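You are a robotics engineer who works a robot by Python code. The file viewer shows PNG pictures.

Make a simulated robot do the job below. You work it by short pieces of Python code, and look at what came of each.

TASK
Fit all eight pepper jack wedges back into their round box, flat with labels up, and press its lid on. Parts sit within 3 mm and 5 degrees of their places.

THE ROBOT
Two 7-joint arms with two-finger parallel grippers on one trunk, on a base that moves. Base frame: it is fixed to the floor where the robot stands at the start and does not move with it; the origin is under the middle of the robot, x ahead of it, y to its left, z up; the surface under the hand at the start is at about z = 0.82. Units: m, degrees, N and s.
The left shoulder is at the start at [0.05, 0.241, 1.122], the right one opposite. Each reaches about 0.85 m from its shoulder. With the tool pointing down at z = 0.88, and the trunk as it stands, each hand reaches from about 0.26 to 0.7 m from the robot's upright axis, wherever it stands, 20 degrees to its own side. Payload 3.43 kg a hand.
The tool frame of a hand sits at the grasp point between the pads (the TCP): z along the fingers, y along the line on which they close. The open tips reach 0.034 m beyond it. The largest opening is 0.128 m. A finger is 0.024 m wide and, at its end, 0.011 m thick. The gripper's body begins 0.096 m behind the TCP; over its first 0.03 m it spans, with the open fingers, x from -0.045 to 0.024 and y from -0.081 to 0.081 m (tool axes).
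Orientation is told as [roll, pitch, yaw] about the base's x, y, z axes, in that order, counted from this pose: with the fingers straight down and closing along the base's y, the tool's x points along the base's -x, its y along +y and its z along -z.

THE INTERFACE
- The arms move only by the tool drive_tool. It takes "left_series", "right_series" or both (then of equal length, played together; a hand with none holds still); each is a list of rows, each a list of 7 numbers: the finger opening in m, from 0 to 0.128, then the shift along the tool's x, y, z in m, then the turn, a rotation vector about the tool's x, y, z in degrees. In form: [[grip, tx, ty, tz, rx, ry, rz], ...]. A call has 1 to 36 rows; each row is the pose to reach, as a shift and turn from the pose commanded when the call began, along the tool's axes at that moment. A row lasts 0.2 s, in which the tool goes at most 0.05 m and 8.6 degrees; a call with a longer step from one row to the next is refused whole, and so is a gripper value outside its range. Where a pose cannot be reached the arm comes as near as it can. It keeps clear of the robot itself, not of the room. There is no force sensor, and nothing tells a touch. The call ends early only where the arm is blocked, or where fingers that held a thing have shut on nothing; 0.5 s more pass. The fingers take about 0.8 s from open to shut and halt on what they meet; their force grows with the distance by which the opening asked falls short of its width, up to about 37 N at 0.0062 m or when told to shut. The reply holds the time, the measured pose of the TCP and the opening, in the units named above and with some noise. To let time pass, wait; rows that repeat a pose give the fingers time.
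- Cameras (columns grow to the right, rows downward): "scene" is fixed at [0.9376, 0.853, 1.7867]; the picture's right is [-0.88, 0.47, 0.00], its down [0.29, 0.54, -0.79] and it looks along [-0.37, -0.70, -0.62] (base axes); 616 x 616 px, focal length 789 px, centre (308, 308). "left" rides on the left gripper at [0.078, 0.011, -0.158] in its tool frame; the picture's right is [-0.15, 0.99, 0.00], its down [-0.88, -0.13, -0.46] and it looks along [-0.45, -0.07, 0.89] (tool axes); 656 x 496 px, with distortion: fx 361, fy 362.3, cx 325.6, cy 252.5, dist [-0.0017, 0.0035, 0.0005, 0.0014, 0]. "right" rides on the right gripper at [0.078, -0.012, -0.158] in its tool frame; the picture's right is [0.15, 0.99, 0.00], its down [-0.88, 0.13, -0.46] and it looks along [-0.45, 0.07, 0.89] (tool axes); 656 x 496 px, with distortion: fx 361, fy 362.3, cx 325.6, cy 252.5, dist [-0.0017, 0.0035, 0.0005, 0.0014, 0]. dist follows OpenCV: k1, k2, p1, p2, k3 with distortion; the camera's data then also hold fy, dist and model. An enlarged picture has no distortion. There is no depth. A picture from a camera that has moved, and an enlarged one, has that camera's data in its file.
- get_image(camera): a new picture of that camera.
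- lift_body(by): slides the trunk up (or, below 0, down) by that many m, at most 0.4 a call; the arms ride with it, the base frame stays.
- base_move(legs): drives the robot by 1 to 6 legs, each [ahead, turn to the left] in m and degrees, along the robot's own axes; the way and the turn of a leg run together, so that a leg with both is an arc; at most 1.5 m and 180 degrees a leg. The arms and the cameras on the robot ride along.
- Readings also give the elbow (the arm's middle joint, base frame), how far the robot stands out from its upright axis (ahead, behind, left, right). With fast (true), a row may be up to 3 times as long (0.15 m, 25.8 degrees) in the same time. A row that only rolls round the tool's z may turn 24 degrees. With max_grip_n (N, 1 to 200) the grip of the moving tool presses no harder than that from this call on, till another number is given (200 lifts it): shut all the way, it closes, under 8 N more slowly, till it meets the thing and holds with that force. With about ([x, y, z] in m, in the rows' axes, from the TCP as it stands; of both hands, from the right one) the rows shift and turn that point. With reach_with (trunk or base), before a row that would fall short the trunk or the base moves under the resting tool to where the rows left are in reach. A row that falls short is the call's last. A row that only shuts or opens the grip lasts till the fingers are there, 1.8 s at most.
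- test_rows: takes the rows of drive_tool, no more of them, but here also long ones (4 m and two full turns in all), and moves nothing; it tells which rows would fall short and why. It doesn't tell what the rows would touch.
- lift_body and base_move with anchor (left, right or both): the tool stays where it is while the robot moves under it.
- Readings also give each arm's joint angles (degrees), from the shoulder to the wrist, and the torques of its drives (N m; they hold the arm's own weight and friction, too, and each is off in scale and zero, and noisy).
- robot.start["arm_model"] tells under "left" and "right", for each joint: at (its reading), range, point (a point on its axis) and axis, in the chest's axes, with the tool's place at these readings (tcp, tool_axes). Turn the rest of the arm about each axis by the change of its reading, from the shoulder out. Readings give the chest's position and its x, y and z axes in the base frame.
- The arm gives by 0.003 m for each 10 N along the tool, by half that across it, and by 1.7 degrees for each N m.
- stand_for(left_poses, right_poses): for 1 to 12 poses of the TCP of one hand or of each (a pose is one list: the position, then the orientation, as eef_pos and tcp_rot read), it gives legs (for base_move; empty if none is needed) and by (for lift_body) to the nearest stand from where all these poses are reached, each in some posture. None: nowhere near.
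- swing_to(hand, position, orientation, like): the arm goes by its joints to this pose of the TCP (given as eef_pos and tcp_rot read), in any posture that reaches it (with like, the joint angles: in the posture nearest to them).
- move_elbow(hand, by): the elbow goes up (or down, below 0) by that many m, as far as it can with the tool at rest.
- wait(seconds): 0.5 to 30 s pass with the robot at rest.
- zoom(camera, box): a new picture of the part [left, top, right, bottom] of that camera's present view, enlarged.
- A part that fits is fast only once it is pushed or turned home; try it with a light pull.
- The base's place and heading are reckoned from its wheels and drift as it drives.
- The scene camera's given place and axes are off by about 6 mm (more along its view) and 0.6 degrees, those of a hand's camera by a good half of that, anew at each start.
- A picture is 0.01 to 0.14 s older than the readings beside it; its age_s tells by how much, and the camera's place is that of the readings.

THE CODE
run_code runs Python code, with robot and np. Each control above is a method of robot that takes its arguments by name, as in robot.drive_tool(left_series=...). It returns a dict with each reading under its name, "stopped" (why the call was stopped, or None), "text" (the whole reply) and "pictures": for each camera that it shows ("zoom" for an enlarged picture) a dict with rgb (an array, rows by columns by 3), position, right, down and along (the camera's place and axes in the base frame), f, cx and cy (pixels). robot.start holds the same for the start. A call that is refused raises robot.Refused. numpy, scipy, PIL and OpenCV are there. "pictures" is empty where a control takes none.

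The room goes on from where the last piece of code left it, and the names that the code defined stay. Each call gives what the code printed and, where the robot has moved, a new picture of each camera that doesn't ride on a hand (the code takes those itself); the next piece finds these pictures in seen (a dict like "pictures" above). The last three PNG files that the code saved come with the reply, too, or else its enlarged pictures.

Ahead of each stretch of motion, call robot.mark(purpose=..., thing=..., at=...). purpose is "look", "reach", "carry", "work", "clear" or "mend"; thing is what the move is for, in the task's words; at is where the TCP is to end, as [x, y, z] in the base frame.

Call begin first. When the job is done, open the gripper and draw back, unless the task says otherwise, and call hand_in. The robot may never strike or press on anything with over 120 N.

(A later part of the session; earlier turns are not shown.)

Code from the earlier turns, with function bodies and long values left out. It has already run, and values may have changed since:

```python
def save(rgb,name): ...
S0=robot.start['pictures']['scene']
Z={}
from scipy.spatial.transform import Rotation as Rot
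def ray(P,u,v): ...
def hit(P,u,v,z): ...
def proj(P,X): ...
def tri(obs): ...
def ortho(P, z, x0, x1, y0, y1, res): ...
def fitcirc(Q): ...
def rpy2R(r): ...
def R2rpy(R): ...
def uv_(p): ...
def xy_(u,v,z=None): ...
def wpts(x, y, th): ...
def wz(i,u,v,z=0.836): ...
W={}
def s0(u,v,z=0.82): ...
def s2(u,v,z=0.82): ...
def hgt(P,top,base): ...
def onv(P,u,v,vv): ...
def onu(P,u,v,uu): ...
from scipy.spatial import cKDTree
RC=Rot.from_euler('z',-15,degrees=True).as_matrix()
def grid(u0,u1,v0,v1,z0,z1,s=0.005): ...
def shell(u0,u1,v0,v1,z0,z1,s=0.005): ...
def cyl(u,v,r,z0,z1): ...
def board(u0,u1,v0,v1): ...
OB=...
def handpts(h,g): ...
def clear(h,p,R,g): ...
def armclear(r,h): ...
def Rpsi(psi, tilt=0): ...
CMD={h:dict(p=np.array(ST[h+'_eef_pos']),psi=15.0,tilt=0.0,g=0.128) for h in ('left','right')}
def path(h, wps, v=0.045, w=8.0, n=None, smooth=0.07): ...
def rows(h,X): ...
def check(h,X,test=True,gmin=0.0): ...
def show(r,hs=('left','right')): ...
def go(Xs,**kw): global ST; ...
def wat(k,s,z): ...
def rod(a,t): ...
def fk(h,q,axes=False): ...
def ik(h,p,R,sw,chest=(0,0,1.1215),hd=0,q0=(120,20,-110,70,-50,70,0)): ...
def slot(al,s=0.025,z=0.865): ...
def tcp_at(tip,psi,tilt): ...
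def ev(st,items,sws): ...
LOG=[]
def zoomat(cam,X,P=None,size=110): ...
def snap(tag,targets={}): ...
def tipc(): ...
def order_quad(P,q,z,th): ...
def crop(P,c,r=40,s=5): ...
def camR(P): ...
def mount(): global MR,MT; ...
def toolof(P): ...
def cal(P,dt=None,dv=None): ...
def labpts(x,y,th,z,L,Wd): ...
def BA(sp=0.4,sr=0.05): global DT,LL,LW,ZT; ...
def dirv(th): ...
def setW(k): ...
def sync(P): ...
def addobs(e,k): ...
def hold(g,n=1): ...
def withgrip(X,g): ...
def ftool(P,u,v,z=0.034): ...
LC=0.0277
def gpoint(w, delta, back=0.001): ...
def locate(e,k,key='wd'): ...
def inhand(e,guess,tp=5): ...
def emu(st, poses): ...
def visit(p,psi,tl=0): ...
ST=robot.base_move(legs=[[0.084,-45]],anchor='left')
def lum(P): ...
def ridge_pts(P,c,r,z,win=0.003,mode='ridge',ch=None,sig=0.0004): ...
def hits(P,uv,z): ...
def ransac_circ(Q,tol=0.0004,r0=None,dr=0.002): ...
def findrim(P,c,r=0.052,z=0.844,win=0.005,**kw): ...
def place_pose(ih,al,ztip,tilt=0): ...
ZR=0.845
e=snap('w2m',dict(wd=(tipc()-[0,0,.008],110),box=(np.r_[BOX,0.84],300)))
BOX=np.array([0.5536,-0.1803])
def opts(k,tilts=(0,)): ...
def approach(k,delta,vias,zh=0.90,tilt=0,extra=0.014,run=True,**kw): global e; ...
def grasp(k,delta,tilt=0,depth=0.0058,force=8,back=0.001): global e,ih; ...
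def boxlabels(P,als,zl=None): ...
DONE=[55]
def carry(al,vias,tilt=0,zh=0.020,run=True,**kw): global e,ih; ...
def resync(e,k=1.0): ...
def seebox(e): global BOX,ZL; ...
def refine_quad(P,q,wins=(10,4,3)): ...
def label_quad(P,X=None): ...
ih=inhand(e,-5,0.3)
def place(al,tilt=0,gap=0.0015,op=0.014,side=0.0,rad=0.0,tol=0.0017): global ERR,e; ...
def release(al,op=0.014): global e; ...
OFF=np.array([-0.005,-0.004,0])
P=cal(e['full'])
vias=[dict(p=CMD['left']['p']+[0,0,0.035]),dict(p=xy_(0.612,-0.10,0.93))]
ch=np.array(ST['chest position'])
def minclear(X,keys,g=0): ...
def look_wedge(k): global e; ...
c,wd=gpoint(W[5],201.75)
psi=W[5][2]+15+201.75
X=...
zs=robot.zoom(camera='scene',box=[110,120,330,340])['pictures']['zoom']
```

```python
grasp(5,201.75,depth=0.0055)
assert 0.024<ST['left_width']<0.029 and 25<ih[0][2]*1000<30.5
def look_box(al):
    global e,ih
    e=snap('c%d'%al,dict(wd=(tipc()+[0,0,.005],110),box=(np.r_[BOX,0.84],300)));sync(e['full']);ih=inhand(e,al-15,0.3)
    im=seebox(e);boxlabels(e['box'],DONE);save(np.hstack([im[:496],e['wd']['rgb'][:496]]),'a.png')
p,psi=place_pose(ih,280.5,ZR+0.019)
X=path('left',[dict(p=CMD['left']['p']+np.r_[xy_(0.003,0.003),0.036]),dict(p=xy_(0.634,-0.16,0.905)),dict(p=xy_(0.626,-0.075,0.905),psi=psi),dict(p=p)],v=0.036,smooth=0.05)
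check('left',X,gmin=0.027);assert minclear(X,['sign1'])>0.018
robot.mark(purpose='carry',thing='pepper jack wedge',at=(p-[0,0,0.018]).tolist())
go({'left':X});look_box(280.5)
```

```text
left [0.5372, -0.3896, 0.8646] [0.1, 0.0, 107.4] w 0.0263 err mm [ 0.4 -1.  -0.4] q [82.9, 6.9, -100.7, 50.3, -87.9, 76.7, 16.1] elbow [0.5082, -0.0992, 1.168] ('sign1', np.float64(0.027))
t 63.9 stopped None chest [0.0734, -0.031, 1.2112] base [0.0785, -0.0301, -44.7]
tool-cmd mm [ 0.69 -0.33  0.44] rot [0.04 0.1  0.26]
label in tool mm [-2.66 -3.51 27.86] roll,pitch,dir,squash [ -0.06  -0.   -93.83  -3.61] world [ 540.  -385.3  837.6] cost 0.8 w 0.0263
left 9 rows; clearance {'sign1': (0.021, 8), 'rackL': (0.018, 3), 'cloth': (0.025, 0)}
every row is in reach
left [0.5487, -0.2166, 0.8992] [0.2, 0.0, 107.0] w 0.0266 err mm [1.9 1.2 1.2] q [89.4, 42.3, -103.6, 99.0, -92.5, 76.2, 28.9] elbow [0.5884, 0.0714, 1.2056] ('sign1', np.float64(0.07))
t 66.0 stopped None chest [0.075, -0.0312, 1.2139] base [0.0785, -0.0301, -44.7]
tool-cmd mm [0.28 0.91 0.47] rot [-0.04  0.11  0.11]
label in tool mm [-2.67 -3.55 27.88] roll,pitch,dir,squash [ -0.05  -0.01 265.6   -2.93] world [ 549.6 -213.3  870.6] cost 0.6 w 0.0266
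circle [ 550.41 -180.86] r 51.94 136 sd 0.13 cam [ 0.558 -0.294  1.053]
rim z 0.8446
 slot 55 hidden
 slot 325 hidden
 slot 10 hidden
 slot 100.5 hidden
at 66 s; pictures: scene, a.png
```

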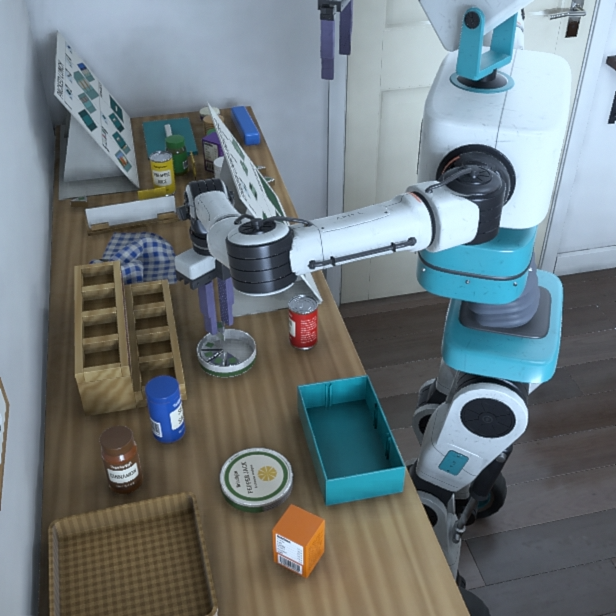

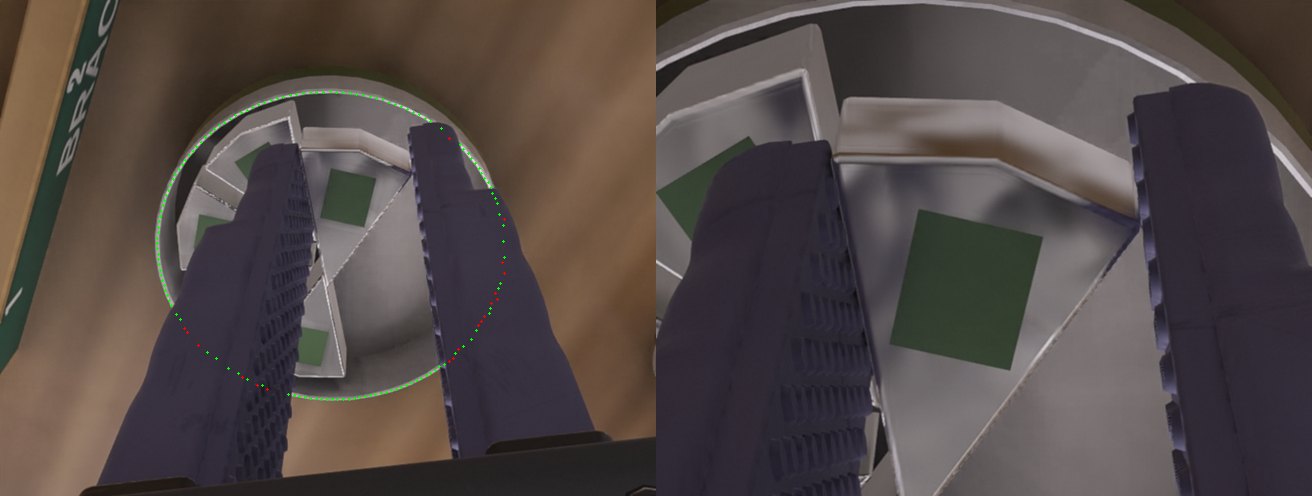

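```python
place(280.5)
```

```text
left [0.5463, -0.2205, 0.8786] [0.3, -0.1, 107.0] w 0.0266 err mm [ 1.2 -2.4 -1.5] q [87.3, 41.1, -104.2, 97.5, -93.9, 74.4, 28.9] elbow [0.589, 0.0657, 1.1959] ('sign1', np.float64(0.059))
t 67.1 stopped None chest [0.0751, -0.0313, 1.2139] base [0.0785, -0.0301, -44.7]
tool-cmd mm [ 1.89 -1.65 -0.39] rot [0.06 0.17 0.19]
label in tool mm [-2.6  -3.53 27.73] roll,pitch,dir,squash [ -0.06   0.   265.55  -3.08] world [ 549.5 -216.2  852. ] cost 1.0 w 0.0266
circle [ 553.66 -181.7 ] r 52.26 117 sd 0.19 cam [ 0.558 -0.297  1.034]
rim z 0.8454
error before release radial, side 0.5198766150478965 -1.4296632285640198
left [0.5463, -0.2204, 0.8786] [0.3, -0.1, 107.0] w 0.0408 err mm [ 1.2 -2.3 -1.5] q [87.3, 41.1, -104.2, 97.5, -93.9, 74.4, 29.0] elbow [0.5903, 0.0681, 1.1964] ('sign1', np.float64(0.059))
t 67.9 stopped None chest [0.0751, -0.0313, 1.2139] base [0.0785, -0.0301, -44.7]
circle [ 553.78 -181.11] r 52.24 127 sd 0.12 cam [ 0.558 -0.297  1.034]
rim z 0.8453
 slot 55 hidden
 slot 325 hidden
 slot 10 hidden
 slot 100.5 radial 35.6 side -0.9 dir 0.1 z 841.7 rms 0.03
 slot 280.5 radial 34.6 side -1.6 dir 0.1 z 840.6 rms 0.29
at 68 s; pictures: scene, b.png
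```

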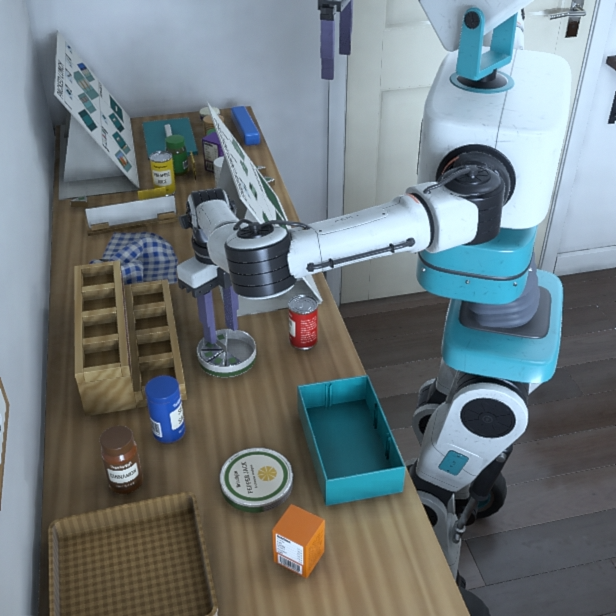

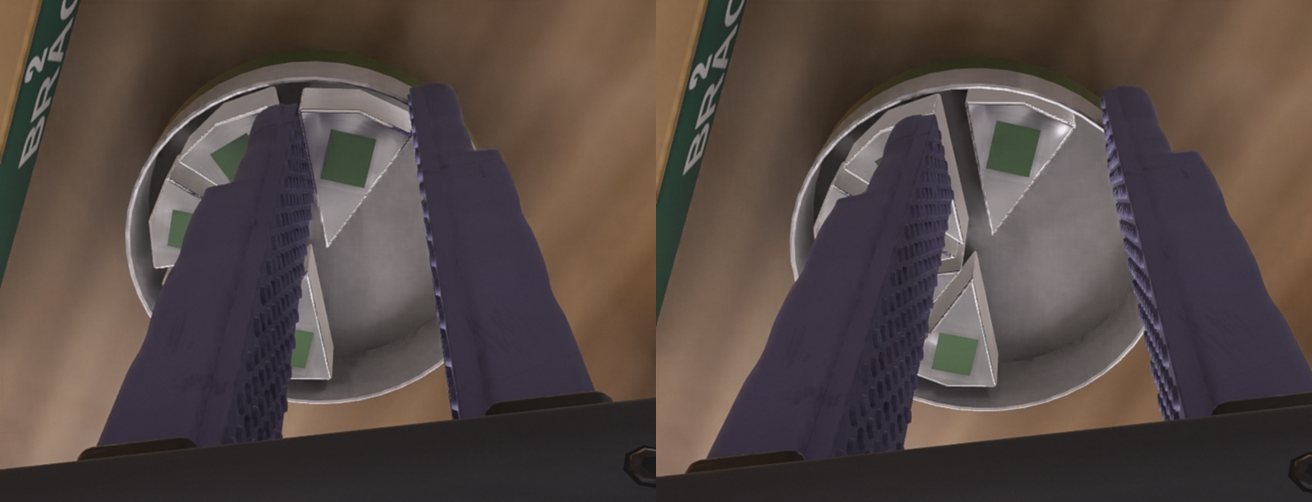

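```python
PR=robot.get_image(camera='right')['pictures']['right'];ims=[]
for k in (7,8):
    P=zoomat('right',wat(k,.024,.837),PR);q,Q=order_quad(P,label_quad(P,wat(k,LC,.837)),0.8365,W[k][2]);d=Q[0]+Q[3]-Q[1]-Q[2];th=np.degrees(np.arctan2(d[1],d[0]))
    print(k,W[k],Q.mean(0)[:2]-LC*dirv(th),th,uv_(Q.mean(0)));W[k]=np.r_[Q.mean(0)[:2]-LC*dirv(th),th]
P=robot.zoom(camera='right',box=[120,180,350,354])['pictures']['zoom'];Z['r78']=P;save(P['rgb'],'a.png')
# hip corner from two scene views
def rob_ray(u,v,bx,by,bh,dz):
    o,d=ray(S0,u,v);Rb=Rot.from_euler('z',bh,degrees=True).as_matrix();return Rb.T@(o-[bx,by,dz]),Rb.T@d
A=np.zeros((3,3));b=np.zeros(3)
for a_ in [(572,392,0,0,0,-0.09),(577,365,0,0,0,0),(448,366,0.075,-0.031,-44.7,0)]:
    o,d=rob_ray(*a_);M=np.eye(3)-np.outer(d,d);A+=M;b+=M@o
print('hip corner',np.linalg.solve(A,b))
BOX=np.array([0.553,-0.1806])
def cp(u,v,z): return xy_(u,v,z)
seq=[(cp(0.38,-0.5,1.0),68,0),(wat(7,.03,.95),68,0),(wat(7,.03,.864),68,0),(cp(0.40,-0.62,1.05),68,0),(cp(0.55,-0.4,1.17),60,0),(cp(0.6,-0.05,1.17),32,0),(slot(190,.035,.88),32,0),
 (cp(0.6,-0.05,1.17),32,0),(cp(0.55,-0.4,1.17),0,0),(wat(8,.03,1.0),-30,0),(wat(8,.03,.864),-30,0),(cp(0.40,-0.65,1.05),-30,0),(cp(0.55,-0.4,1.17),50,0),(cp(0.6,-0.05,1.17),123,0),(slot(145,.035,.88),123,0)]
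for st in [(0.084,-0.33,-45),(0.084,-0.31,-50)]: emu(st,seq[:7]);emu(st,seq[6:])
```

```text
7 [   0.2394   -0.7105 -148.6397] [ 0.2255 -0.704 ] -149.3892599452237 [ 0.3806 -0.6415  0.8365]
8 [  0.1919  -0.7849 -23.23  ] [ 0.1756 -0.7776] -24.053157097165364 [ 0.3983 -0.71    0.8365]
hip corner [0.0487 0.1771 0.8717]
(0.084, -0.33, -45) left hand would fall short: row 6, 7 (row 6: joint 1, 6 at its end (1 is at the shoulder); short by 0.214 m and 17.0 degrees; another posture of the arm reaches the last pose; with reach_with the robot looks for a place from which the rows are in reach)
(0.084, -0.33, -45) left hand would fall short: row 4, 5, 6, 7 (row 4: joint 1, 2 at its end (1 is at the shoulder); short by 0.199 m and 15.0 degrees; another posture of the arm reaches the last pose; with reach_with the robot looks for a place from which the rows are in reach)
(0.084, -0.31, -50) left hand would fall short: row 6, 7 (row 6: joint 1, 6 at its end (1 is at the shoulder); short by 0.237 m and 19.0 degrees; another posture of the arm reaches the last pose; with reach_with the robot looks for a place from which the rows are in reach)
(0.084, -0.31, -50) left hand would fall short: row 4, 5, 6, 7 (row 4: joint 1, 2 at its end (1 is at the shoulder); short by 0.175 m and 13.0 degrees; another posture of the arm reaches the last pose; with reach_with the robot looks for a place from which the rows are in reach)
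at 68 s; pictures: scene, a.png
```

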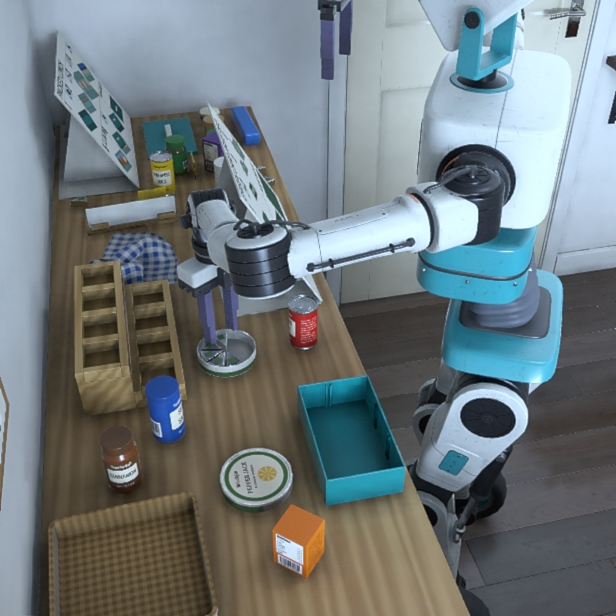

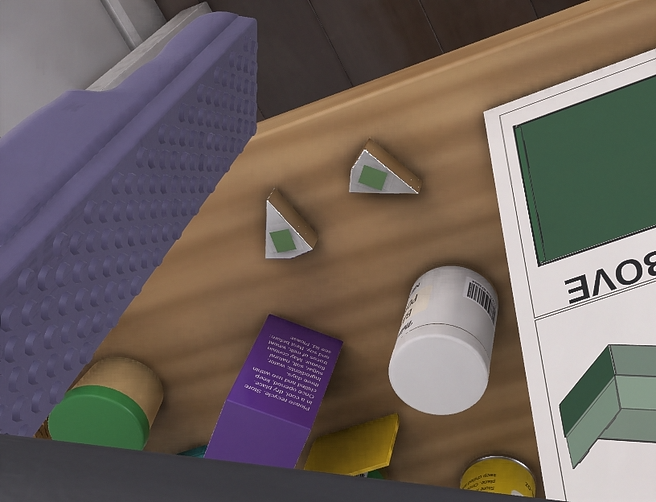

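```python
P=Z['r78']
print('sign corner',uv_(hit(P,484,112,0.824)),'edge',uv_(hit(P,260,126,0.82)),uv_(hit(P,600,5,0.82)))
for z in (0.89,0.905,0.92): print(z,'white top',uv_(hit(P,439,374,z)),'purple',uv_(hit(P,225,403,z)),uv_(hit(P,312,428,z)))
print('white base',uv_(hit(P,452,303,0.82)),'purple base',uv_(hit(P,269,314,0.82)),uv_(hit(P,342,341,0.82)))
for k in (7,8): W[k][:2]+=xy_(0.005,-0.003)
W[6]=np.array([0.6753-0.011,-0.8486+0.002,173.0])
opts(7);opts(8)
c,wd=gpoint(W[6],280.9,0);psi6=W[6][2]+15+280.9-360;print(uv_(c),psi6)
def tcp_corner(q,psi,tilt,x=-0.012): return np.array(q)-Rpsi(psi,tilt)@[x,0,0.034]
p6=tcp_corner(np.r_[c,0.828],psi6,-35);print(uv_(p6))
s6=[(cp(0.6,-0.5,1.16),psi6,-10),(cp(0.76,-0.56,1.08),psi6,-35),(p6+[0,0,0.07],psi6,-35),(p6,psi6,-35)]
for st in [(0.09,-0.48,-42)]: emu(st,s6)
for sw in (50,80,100): print(ik('left',p6,Rpsi(psi6,-35),sw,chest=xy_(0.09,-0.48,1.212),hd=-57))
sA=[(cp(0.66,-0.45,1.0),psi6,-35),(cp(0.66,-0.15,1.0),psi6,-35),(slot(190,.025,.95),111,-35),(slot(190,.025,.88),111,-35),(cp(0.5,0.0,0.99),115,-10),(cp(0.40,-0.1,1.0),120,0),(cp(0.39,-0.5,1.0),125,0),(wat(7,.03,1.0),125,0),(wat(7,.03,.864),125,0)]
sB=[(wat(8,.03,1.0),-30,0),(wat(8,.03,.864),-30,0),(wat(8,.03,1.0),-30,0),(cp(0.39,-0.5,1.0),0,0),(cp(0.40,-0.1,1.0),90,0),(cp(0.5,0.0,0.99),123,0),(slot(145,.035,.88),123,0)]
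for st in [(-0.066,-0.35,-42),(-0.06,-0.39,-40)]: emu(st,sA);emu(st,sB)
for uv in [(616,265),(616,400),(616,615)]: print(uv_(hit(S0,*uv,0.0)))
```

```text
sign corner [ 0.3713 -0.5685  0.824 ] edge [ 0.3333 -0.6936  0.82  ] [ 0.3386 -0.485   0.82  ]
0.89 white top [ 0.4869 -0.6418  0.89  ] purple [ 0.4602 -0.7666  0.89  ] [ 0.4949 -0.7283  0.89  ]
0.905 white top [ 0.4776 -0.6353  0.905 ] purple [ 0.4518 -0.7562  0.905 ] [ 0.4854 -0.719   0.905 ]
0.92 white top [ 0.4683 -0.6288  0.92  ] purple [ 0.4433 -0.7458  0.92  ] [ 0.4759 -0.7098  0.92  ]
white base [ 0.4834 -0.6412  0.82  ] purple base [ 0.4485 -0.7529  0.82  ] [ 0.4838 -0.7193  0.82  ]
7 -21.75 psi -156 0 {'sign1': 0.026}
7 21.75 psi -113 0 {'sign1': 0.033}
7 79.1 psi -55 0 {'sign1': 0.007, 'white': 0.035}
7 100.9 psi -33 0 {'sign1': 0.006}
7 158.25 psi 24 0 {'sign1': 0.036}
7 201.75 psi 67 0 {}
7 259.1 psi 125 0 {'sign1': 0.007, 'white': 0.035}
7 280.9 psi 147 0 {'sign1': 0.006}
8 -21.75 psi -31 0 {'purple': 0.036}
8 21.75 psi 13 0 {}
8 79.1 psi 70 0 {'purple': 0.027}
8 100.9 psi 92 0 {'purple': 0.028}
8 158.25 psi 149 0 {'purple': 0.036}
8 201.75 psi 193 0 {}
8 259.1 psi 250 0 {'purple': 0.027}
8 280.9 psi 272 0 {'purple': 0.028}
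[ 0.8422 -0.6522] 108.89999999999998
[ 0.8391 -0.643   0.8627]
(0.09, -0.48, -42) every row is in reach
[  92.   43. -134.   55.  -29.   29.  -50.] cost 0.0000 L 0.560 elbow [ 0.489 -0.489  1.208] wall 0.072
[ 75.  48. -95.  55. -69.  40. -34.] cost 0.0000 L 0.560 elbow [ 0.491 -0.458  1.153] sign1 0.039
[ 62.  47. -67.  55. -89.  49. -32.] cost 0.0000 L 0.560 elbow [ 0.481 -0.451  1.112] sign1 0.003
(-0.066, -0.35, -42) every row is in reach
(-0.066, -0.35, -42) every row is in reach
(-0.06, -0.39, -40) every row is in reach
(-0.06, -0.39, -40) every row is in reach
[-1.0729 -1.1598  0.    ]
[-0.6787 -0.4763  0.    ]
[-0.2888  0.1998  0.    ]
at 68 s; pictures: scene
```

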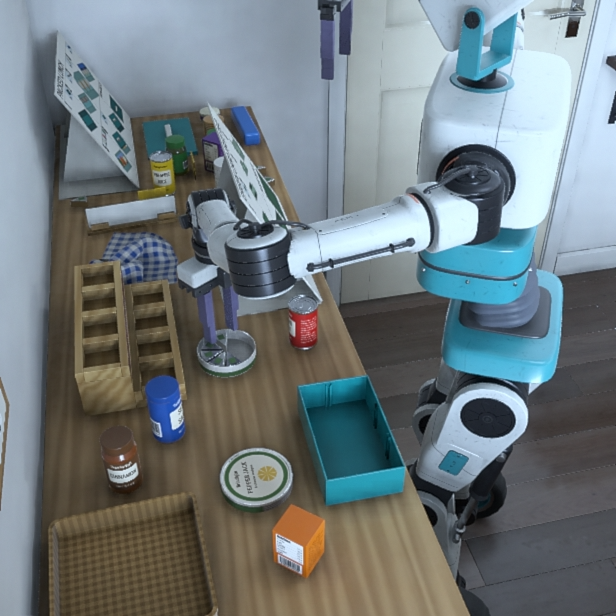

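```python
resync(e,0.5)
X=path('left',[dict(p=CMD['left']['p']+np.r_[xy_(0.004,0.006),0.02],tilt=0),dict(p=xy_(0.63,-0.01,0.96)),dict(p=xy_(0.64,0.01,1.165),tilt=-15,psi=121,g=0.064)])
check('left',X);assert minclear(X,['sign1'])>0.018
t=robot.test_rows(left_series=rows('left',X))['text'];assert 'every row' in t
robot.mark(purpose='reach',thing='pepper jack wedge',at=p6.tolist())
go({'left':X})
e=snap('hiA',dict(box=(np.r_[BOX,0.84],130),lid=(np.array([0.632,0.108,0.837]),130)))
save(np.hstack([e['full']['rgb'],e['box']['rgb'][:496]]),'a.png');print(ST['stands out'])
```

```text
left 9 rows; clearance {'sign1': (0.029, 0), 'rackL': (0.043, 1)}
every row is in reach
left [0.6199, -0.1551, 1.1628] [0.3, 15.1, 106.1] w 0.0638 err mm [-0.9  0.9 -2.2] q [114.0, 60.8, -87.6, 100.2, -76.8, 95.8, 12.9] elbow [0.5737, 0.1831, 1.281] ('wall', np.float64(0.259))
t 70.2 stopped None chest [0.0742, -0.0309, 1.2114] base [0.0785, -0.0301, -44.7]
[0.518, 0.28, 0.565, 0.523]
at 70 s; pictures: scene, a.png
```

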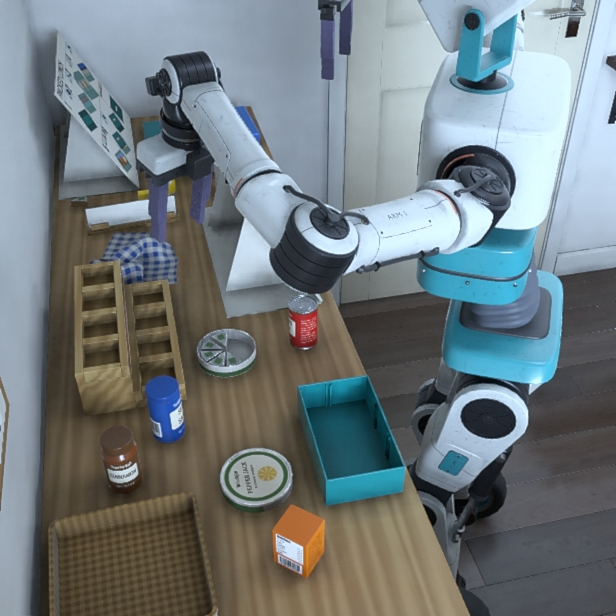

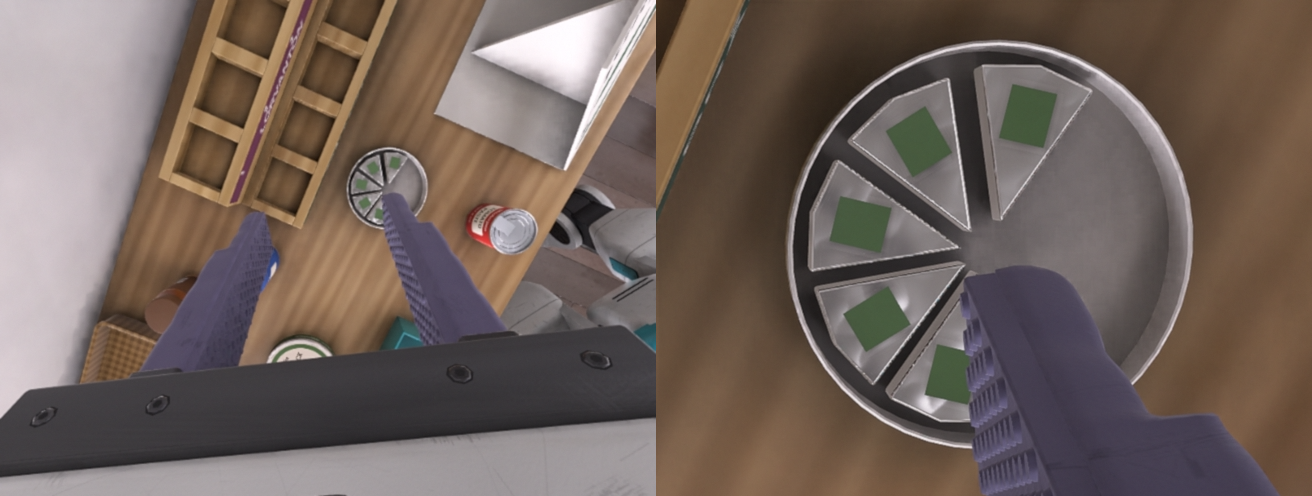

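```python
seebox(e);boxlabels(e['box'],DONE)
def base(legs,**kw):
    global ST
    h0=ST['robot x, y, heading'][2];y0=R2rpy(toolof(LOG[-1]['full'])[1])[2]
    ST=robot.base_move(legs=legs,**kw)
    CMD['left']['p']=np.array(ST['left_eef_pos']);CMD['left']['psi']+=ST['robot x, y, heading'][2]-h0 if not kw else 0
    show(ST,['left']);print('stand',uv_(ST['robot x, y, heading'][:2]),ST['robot x, y, heading'][2]+15,'right hand',uv_(ST['right_eef_pos']))
    if ST['stopped']: print(ST['text'])
base([[0,-60.3],[0.475,0],[0,49]])
e=snap('B2',dict(wd=(wat(6,.024,.837),110)));sync(e['full'])
save(np.hstack([e['full']['rgb'],e['wd']['rgb'][:496]]),'a.png');save(robot.get_image(camera='right')['pictures']['right']['rgb'],'b.png')
```

```text
circle [ 553.19 -180.81] r 52.17 166 sd 0.11 cam [ 0.619 -0.192  1.333]
rim z 0.8454
 slot 55 radial 34.1 side 0.4 dir 0.2 z 838.3 rms 0.12
 slot 325 radial 33.5 side 1.3 dir 0.1 z 839.5 rms 0.03
 slot 10 radial 34.3 side 1.3 dir 0.2 z 839.0 rms 0.05
 slot 100.5 hidden
 slot 280.5 radial 35.5 side -1.6 dir 0.2 z 838.6 rms 0.02
left [0.4517, -0.7162, 1.1626] [0.1, 15.1, 95.1] w 0.0638 err mm [0. 0. 0.] q [115.5, 60.7, -89.6, 100.3, -76.4, 95.2, 13.1] elbow [0.4708, -0.3751, 1.2845] ('sign1', np.float64(0.161))
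t 78.3 stopped None chest [-0.0581, -0.4874, 1.2121] base [-0.058, -0.4867, -56.0]
stand [ 0.0699 -0.4851] -41.0 right hand [ 0.1608 -0.9653  1.2122]
tool-cmd mm [0.01 0.95 0.72] rot [-0.04  0.17  0.31]
at 78 s; pictures: scene, a.png, b.png
```

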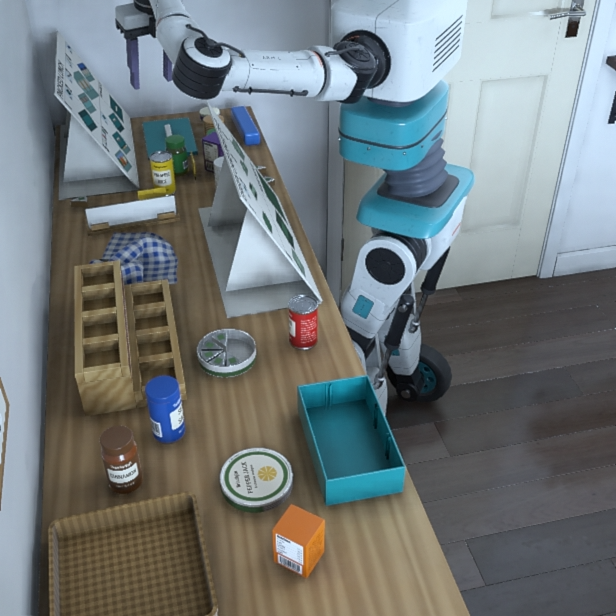

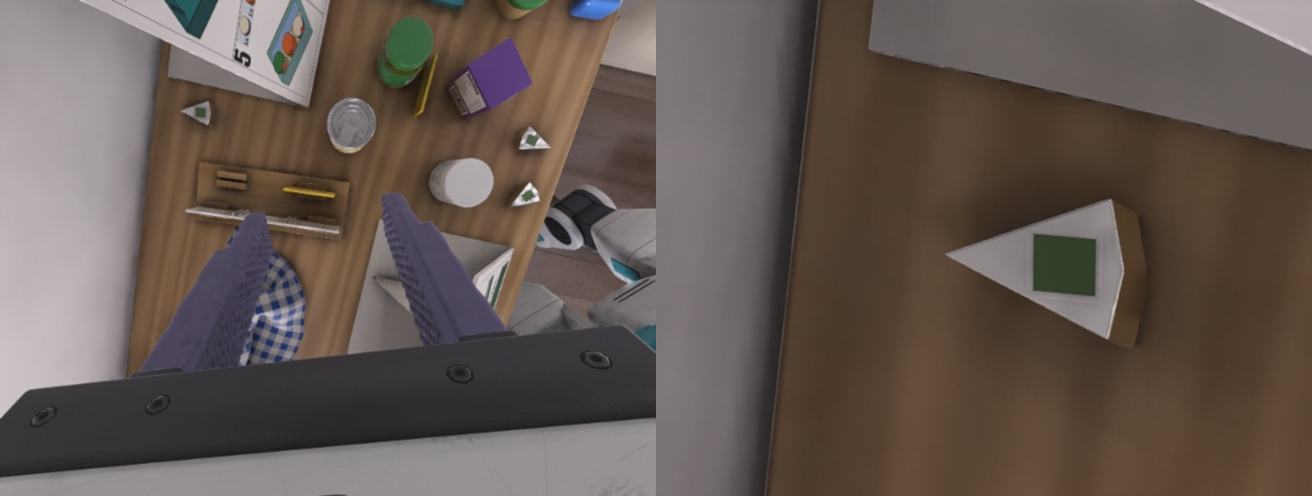

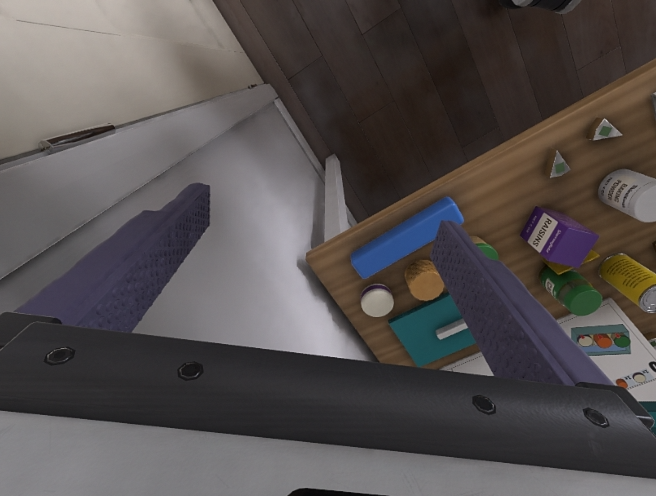

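```python
EB=e;P=cal(e['full']);Pz=cal(e['wd'])
def locate_far(k,uvpx):
    Pq=cal(zoomat('left',hit(LOG[-1]['full'],*uvpx,0.8365),LOG[-1]['full']));q,Q=order_quad(Pq,label_quad(Pq),0.8365,W[k][2]);d=Q[0]+Q[3]-Q[1]-Q[2];th=np.degrees(np.arctan2(d[1],d[0]))
    old=W[k].copy();W[k]=np.r_[Q.mean(0)[:2]-LC*dirv(th),old[2]+(th-old[2]+180)%360-180];print(k,'label',uv_(Q.mean(0)),'tip',uv_(W[k][:2]),'dir',th+15,'shift uv',uv_(W[k]-old))
locate_far(6,(200,112));locate_far(7,(528,194));locate_far(8,(532,139))
print('back edge',[uv_(hit(Pz,u,v,0.82)) for u,v in [(162,0),(138,250),(112,490)]],uv_(hit(P,128,372,0.82)))
print('sign2 base',uv_(hit(Pz,213,50,0.823)),uv_(hit(Pz,650,148,0.823)),uv_(hit(P,309,107,0.823)))
print('sign2 board edge',onv(P,60,5,uv_(hit(P,309,107,0.823))[1]))
print('sign1 base',uv_(hit(P,380,220,0.823)),uv_(hit(P,514,248,0.823)),'front edge',uv_(hit(P,622,0,0.82)),uv_(hit(P,510,310,0.82)))
print('card base',[uv_(hit(P,u,v,0.828)) for u,v in [(199,163),(350,181),(342,238)]],'top',[uv_(hit(P,u,v,0.87)) for u,v in [(186,211),(339,234)]])
print('card top tri',uv_(tri([(P,186,211),(Z['s2'],367/2,1061/2)])[0]))
print('white',uv_(hit(P,466,182,0.9)),'purple',[uv_(hit(P,u,v,0.905)) for u,v in [(511,39),(532,84),(491,110),(466,67)]],'pine',uv_(hit(P,351,123,0.908)))
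print('wall corner',[onv(Z['s2'],u/2,v/2,-1.16) for u,v in [(62,30),(85,130),(120,290)]])
Z['wc']=robot.zoom(camera='scene',box=[0,0,150,150])['pictures']['zoom'];im=np.array(Z['wc']['rgb']).astype(float);save(np.clip((im-60)*2,0,255),'a.png')
```

```text
6 label [ 0.8187 -0.6491  0.8365] tip [ 0.8462 -0.646 ] dir 186.61250126864246 shift uv [-0.0146 -0.0001 -1.3875]
7 label [ 0.3712 -0.6335  0.8365] tip [ 0.3905 -0.6136] dir -134.0368033096102 shift uv [-0.0145  0.0111  0.3525]
8 label [ 0.3894 -0.702   0.8365] tip [ 0.362  -0.6979] dir -8.530558261640483 shift uv [-0.0139  0.0108  0.5226]
back edge [array([ 0.8873, -0.6949,  0.82  ]), array([ 0.8872, -0.6411,  0.82  ]), array([ 0.8877, -0.5867,  0.82  ])] [ 0.889  -0.2369  0.82  ]
sign2 base [ 0.8733 -0.6864  0.823 ] [ 0.7734 -0.6858  0.823 ] [ 0.6809 -0.6861  0.823 ]
sign2 board edge [ 0.8503 -0.6861  1.0417]
sign1 base [ 0.5531 -0.5595  0.823 ] [ 0.36   -0.5606  0.823 ] front edge [ 0.3294 -0.8828  0.82  ] [ 0.3351 -0.4703  0.82  ]
card base [array([ 0.8152, -0.5842,  0.828 ]), array([ 0.6064, -0.6033,  0.828 ]), array([ 0.6001, -0.5239,  0.828 ])] top [array([ 0.808 , -0.5227,  0.87  ]), array([ 0.6069, -0.5354,  0.87  ])]
card top tri [ 0.8188 -0.5239  0.8735]
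white [ 0.4771 -0.6309  0.9   ] purple [array([ 0.4754, -0.7823,  0.905 ]), array([ 0.4399, -0.7446,  0.905 ]), array([ 0.4745, -0.7107,  0.905 ]), array([ 0.5135, -0.7472,  0.905 ])] pine [ 0.6218 -0.6664  0.908 ]
wall corner [array([ 0.9316, -1.16  ,  1.0871]), array([ 0.9308, -1.16  ,  1.0393]), array([ 0.9305, -1.16  ,  0.96  ])]
at 78 s; pictures: a.png
```

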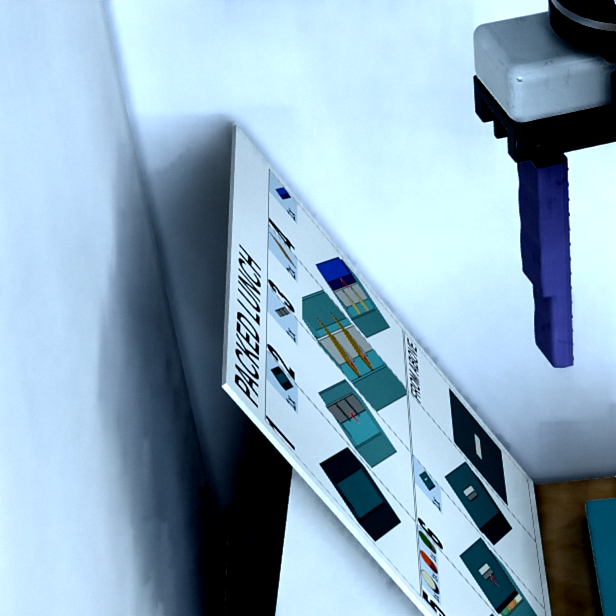

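```python
o,d=ray(P,60,5);o=uv_(o);d=uv_(d);s=(0.681+0.577*(o[2]-0.823)-o[0])/(d[0]-0.577*d[2]);print('board edge',o+s*d)
OB2={k:v+[-0.021,0.010,0] for k,v in OB.items()}
OB2.update(sign2=board(0.680,0.836,-1.11,-0.683),wall=grid(0.894,0.894,-1.12,0.7,0.82,1.5,0.004),card=np.vstack([shell(0.60,0.82,-0.54,-0.52,0.82,0.875),shell(0.6,0.816,-0.6,-0.51,0.82,0.84),shell(0.62,0.69,-0.59,-0.58,0.82,0.875)]),
  white=cyl(0.477,-0.631,0.035,0.82,0.91),purple=cyl(0.476,-0.746,0.038,0.82,0.91),pine=cyl(0.622,-0.666,0.029,0.82,0.91))
KD={k:cKDTree(v@RC.T) for k,v in OB2.items()}
c,wd=gpoint(W[6],280.9,0);psi6=W[6][2]+15+280.9-360;print(uv_(c),psi6)
for tl in (-35,-40,-45):
  for dpsi,sh in [(0,0),(0,0.005),(3,0.003),(5,0)]:
    q=np.r_[c+sh*dirv(psi6-15+90)+0.002*dirv(psi6-15),0.8275];p=tcp_corner(q,psi6+dpsi,tl)
    print(tl,dpsi,sh,{a:round(float(v),3) for a,v in clear('left',p,Rpsi(psi6+dpsi,tl),0.062).items() if v<0.06})
ch=np.array(ST['chest position']);p=tcp_corner(np.r_[c,0.8275],psi6,-40)
for sw in (50,70,80,100): print(ik('left',p,Rpsi(psi6,-40),sw,chest=ch,hd=-56))
```

```text
board edge [ 0.8255 -0.6779  1.0734]
[ 0.8275 -0.6519] 107.51250126864244
-35 0 0 {'sign2': 0.037, 'wall': 0.003, 'card': 0.04}
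-35 0 0.005 {'sign2': 0.037, 'wall': 0.008, 'card': 0.04}
-35 3 0.003 {'sign2': 0.036, 'wall': 0.009, 'card': 0.04}
-35 5 0 {'sign2': 0.034, 'wall': 0.009, 'card': 0.04}
-40 0 0 {'sign2': 0.055, 'wall': 0.006, 'card': 0.03}
-40 0 0.005 {'sign2': 0.055, 'wall': 0.011, 'card': 0.03}
-40 3 0.003 {'sign2': 0.053, 'wall': 0.013, 'card': 0.03}
-40 5 0 {'sign2': 0.052, 'wall': 0.013, 'card': 0.03}
-45 0 0 {'wall': 0.01, 'card': 0.02, 'cloth': 0.052}
-45 0 0.005 {'wall': 0.014, 'card': 0.02, 'cloth': 0.053}
-45 3 0.003 {'wall': 0.017, 'card': 0.02, 'cloth': 0.053}
-45 5 0 {'wall': 0.017, 'card': 0.02, 'cloth': 0.053}
[  90.   44. -133.   54.  -17.   28.  -65.] cost 0.0000 L 0.562 elbow [ 0.47  -0.474  1.199] wall 0.076
[  79.   48. -107.   54.  -48.   33.  -50.] cost 0.0000 L 0.562 elbow [ 0.471 -0.451  1.165] sign1 0.048
[ 72.  49. -93.  54. -61.  36. -45.] cost 0.0000 L 0.562 elbow [ 0.469 -0.443  1.145] sign1 0.031
[ 59.  47. -66.  54. -82.  45. -40.] cost 0.0000 L 0.562 elbow [ 0.458 -0.436  1.106] sign1 -0.005
at 78 s; pictures: none, as the robot has not moved
```

```python
resync(e);CMD['left']['psi']+=0.2
q=np.r_[c+0.010*dirv(psi6-15+90)+0.006*dirv(psi6-15),0.875];ph=tcp_corner(q,psi6+3,-40)
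X=path('left',[dict(p=xy_(0.70,-0.535,1.12)),dict(p=xy_(0.775,-0.595,0.995),tilt=-40,psi=psi6+3,g=0.060),dict(p=ph)],v=0.034);check('left',X)
assert minclear(X,['sign1','sign2','card'])>0.03
go({'left':X});look_wedge(6)
zs=robot.zoom(camera='scene',box=[30,20,290,280])['pictures']['zoom'];save(zs['rgb'],'b.png')
```

```text
left 13 rows; clearance {'sign2': (0.03, 9), 'wall': (0.021, 12), 'card': (0.059, 12)}
every row is in reach
Traceback (most recent call last):
  File "code58", line 5, in <module>
    assert minclear(X,['sign1','sign2','card'])>0.03
           ^^^^^^^^^^^^^^^^^^^^^^^^^^^^^^^^^^^^^^^^^
AssertionError
at 78 s; pictures: scene
```

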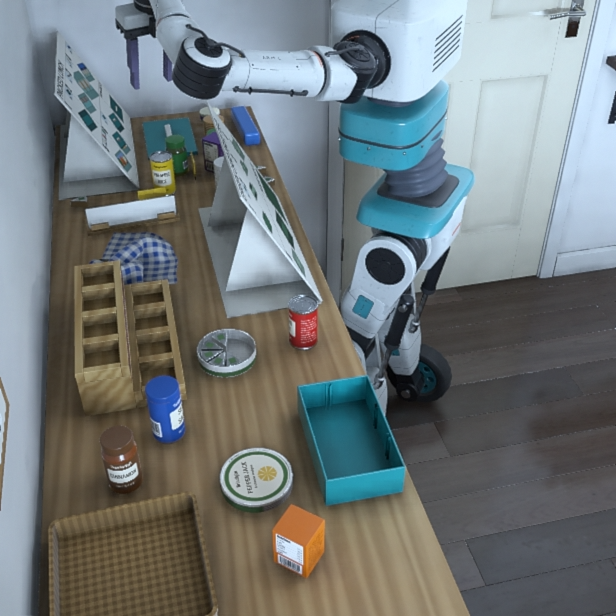

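```python
go({'left':X});look_wedge(6)
zs=robot.zoom(camera='scene',box=[30,20,290,280])['pictures']['zoom'];save(zs['rgb'],'b.png')
```

```text
left [0.6191, -0.8243, 0.9074] [0.5, 39.9, 95.7] w 0.0598 err mm [-0.   1.4 -1.4] q [77.0, 55.0, -92.9, 66.0, -72.7, 37.4, -28.1] elbow [0.4748, -0.4142, 1.1652] ('sign1', np.float64(0.057))
t 81.3 stopped None chest [-0.0585, -0.4869, 1.2125] base [-0.058, -0.4867, -56.0]
tool-cmd mm [ 0.8   0.54 -2.39] rot [-0.11  0.34  0.02]
wedge 6 label [ 625.05 -840.99  171.73  835.74] rms px 0.03 shift [ 2.3 -2.   0.1]
at 81 s; pictures: scene, a.png, b.png
```

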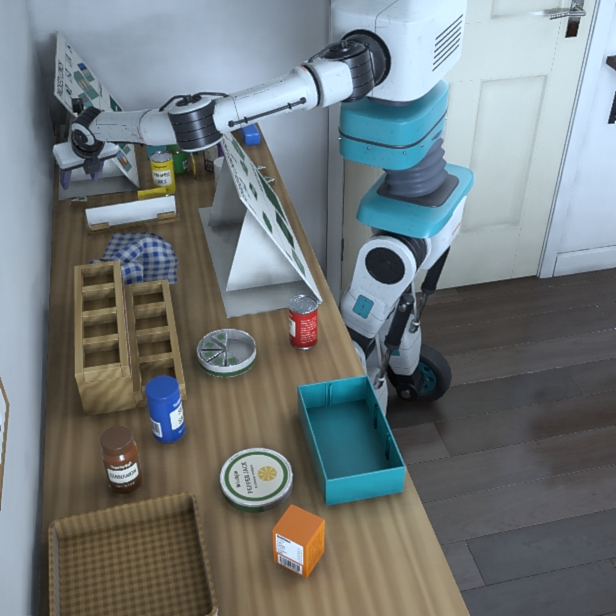

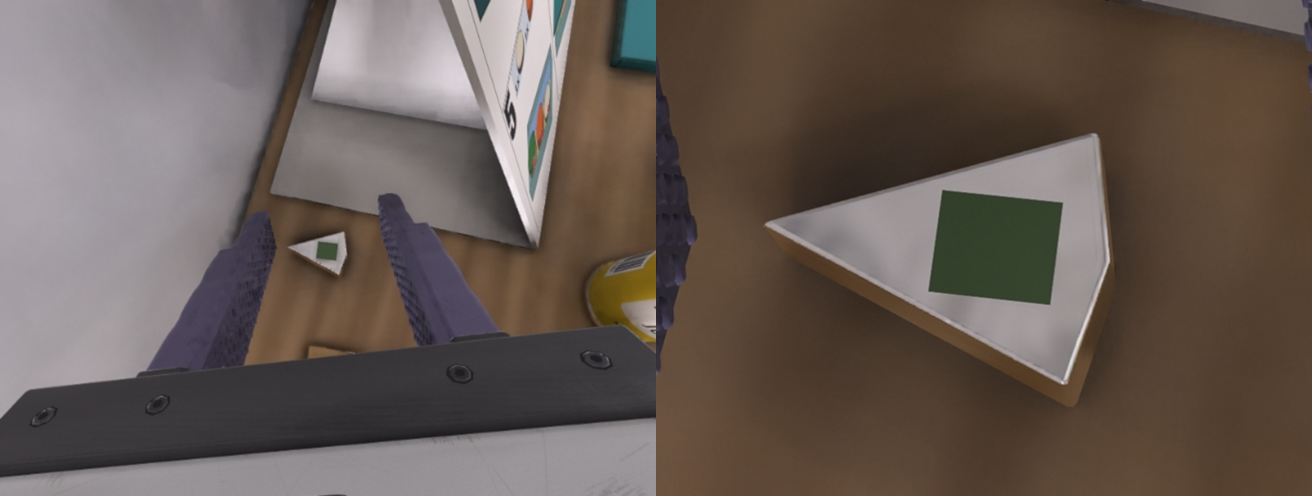

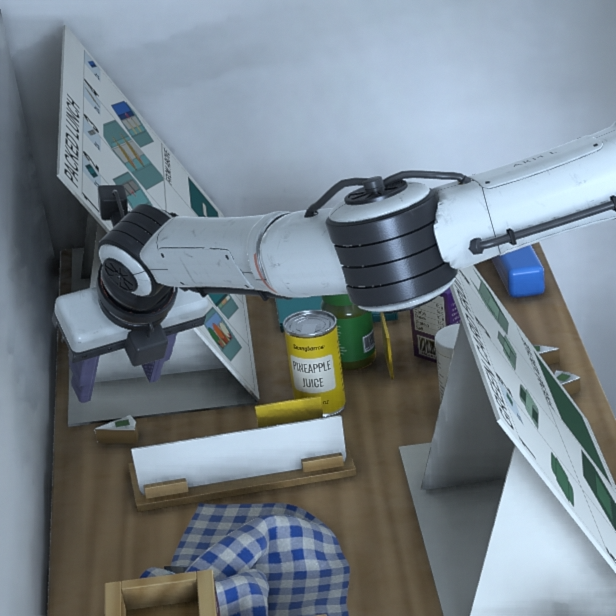

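```python
resync(e)
P=cal(e['full']);print('edge',[uv_(hit(P,u,v,0.82)) for u,v in [(312,0),(243,222),(197,362)]],'tip',uv_(W[6][:2]))
c,wd=gpoint(W[6],280.9,0);psi6=W[6][2]+15+280.9-360;zt=0.6*e['zt']+0.4*0.8365
q=np.r_[c+0.003*dirv(psi6-15+90)+0.001*dirv(psi6-15),zt-0.0085];pg=tcp_corner(q,psi6+2,-40)
X=path('left',[dict(p=pg+[0,0,0.018],psi=psi6+2,g=0.057),dict(p=pg)],v=0.018);check('left',X)
go({'left':X})
e=snap('w6b',dict(wd=(wat(6,.022,.837),125)));sync(e['full']);locate(e,6)
pp,R=toolof(e['full']);low=pp+R@[-.012,0,.034];print('wedge pts rel. lowest corner (fwd,left) mm',((wpts(*W[6])-low[:2])@np.c_[dirv(psi6-13),dirv(psi6+77)]*1000).round(1),low[2])
save(np.hstack([e['full']['rgb'],e['wd']['rgb'][:496]]),'a.png')
zs=robot.zoom(camera='scene',box=[30,20,290,280])['pictures']['zoom'];save(zs['rgb'],'b.png')
```

```text
edge [array([ 0.8905, -0.8656,  0.82  ]), array([ 0.8912, -0.661 ,  0.82  ]), array([ 0.8935, -0.5558,  0.82  ])] tip [ 0.8489 -0.6473]
left 5 rows; clearance {'sign2': (0.041, 0), 'wall': (0.009, 2), 'card': (0.03, 4)}
every row is in reach
left [0.6277, -0.8321, 0.864] [0.4, 40.0, 95.3] w 0.0567 err mm [-1.1  0.3  2.7] q [70.8, 49.9, -89.7, 56.5, -67.9, 35.8, -37.3] elbow [0.4664, -0.4358, 1.1413] ('sign1', np.float64(0.036))
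t 82.7 stopped None chest [-0.0585, -0.4869, 1.2125] base [-0.058, -0.4867, -56.0]
tool-cmd mm [0.05 1.41 2.02] rot [-0.01  0.23  0.33]
wedge 6 label [ 625.02 -839.97  171.55  836.31] rms px 0.03 shift [-0.   0.9 -0.2]
wedge pts rel. lowest corner (fwd,left) mm [[ -2.3 -22.5]
 [ 20.6  10.3]
 [  6.8  16.4]
 [ -8.3  17. ]] 0.8295670846631593
at 83 s; pictures: scene, a.png, b.png
```

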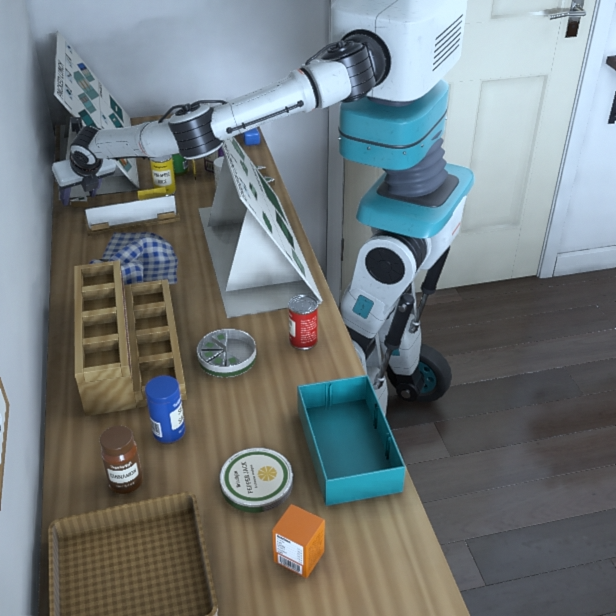

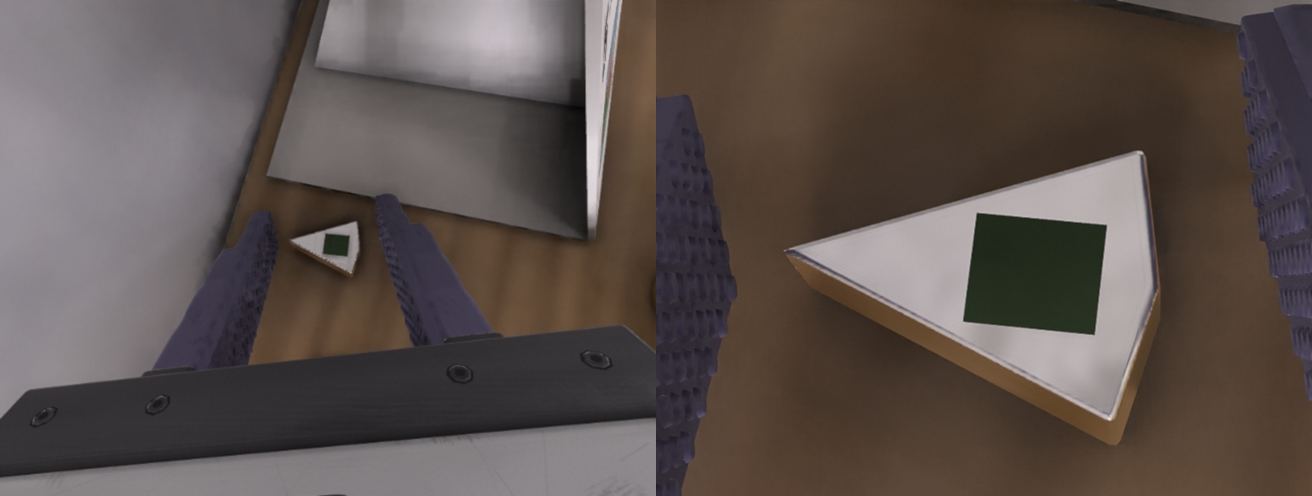

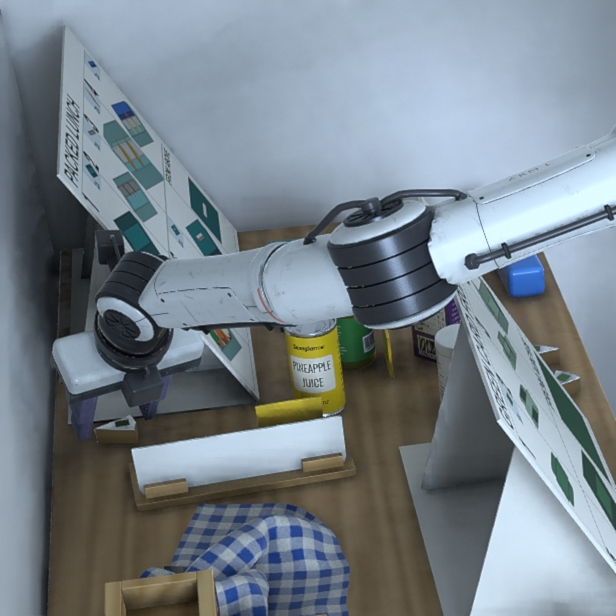

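```python
x=hold(0.054);x[0,:3]+=np.r_[-0.001*dirv(psi6-15),-0.002]
go({'left':withgrip(np.vstack([x,x]),0.0)},max_grip_n=8)
e=snap('w6c',dict(wd=(wat(6,.024,.837),125)));sync(e['full']);ih=inhand(e,W[6][2],0.3);inhand(e,W[6][2],5)
pp,R=toolof(e['full']);low=pp+R@[-.012,0,.034];lc=pp+R@ih[0];d=R@ih[1][:,0];th=np.degrees(np.arctan2(d[1],d[0]))
print(((wpts(*(lc[:2]-LC*dirv(th)),th)-low[:2])@np.c_[dirv(psi6-13),dirv(psi6+77)]*1000).round(1),lc[2]-low[2])
save(np.hstack([e['full']['rgb'],e['wd']['rgb'][:496]]),'a.png')
```

```text
left [0.6275, -0.8338, 0.861] [0.4, 40.0, 94.8] w 0.0389 err mm [-1.3 -0.4  1.7] q [70.3, 49.3, -89.2, 55.5, -67.2, 36.3, -38.7] elbow [0.4695, -0.4387, 1.1437] ('sign1', np.float64(0.041))
t 84.6 stopped None chest [-0.0585, -0.4869, 1.2125] base [-0.058, -0.4867, -56.0]
tool-cmd mm [-1.12  0.33  0.63] rot [-0.01  0.21 -0.08]
label in tool mm [-10.66   6.5   23.59] roll,pitch,dir,squash [  0.    -0.14 169.49  -2.63] world [ 621.7 -840.6  835. ] cost 1.0 w 0.0389
label in tool mm [-10.35   6.52  22.97] roll,pitch,dir,squash [ -0.72  -0.5  169.48  -2.96] world [ 621.6 -840.4  835.7] cost 0.2 w 0.0389
[[ -1.6 -20.3]
 [ 22.5  11.7]
 [  8.9  18.3]
 [ -6.2  19.5]] 0.008855473527773605
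at 85 s; pictures: scene, a.png
```

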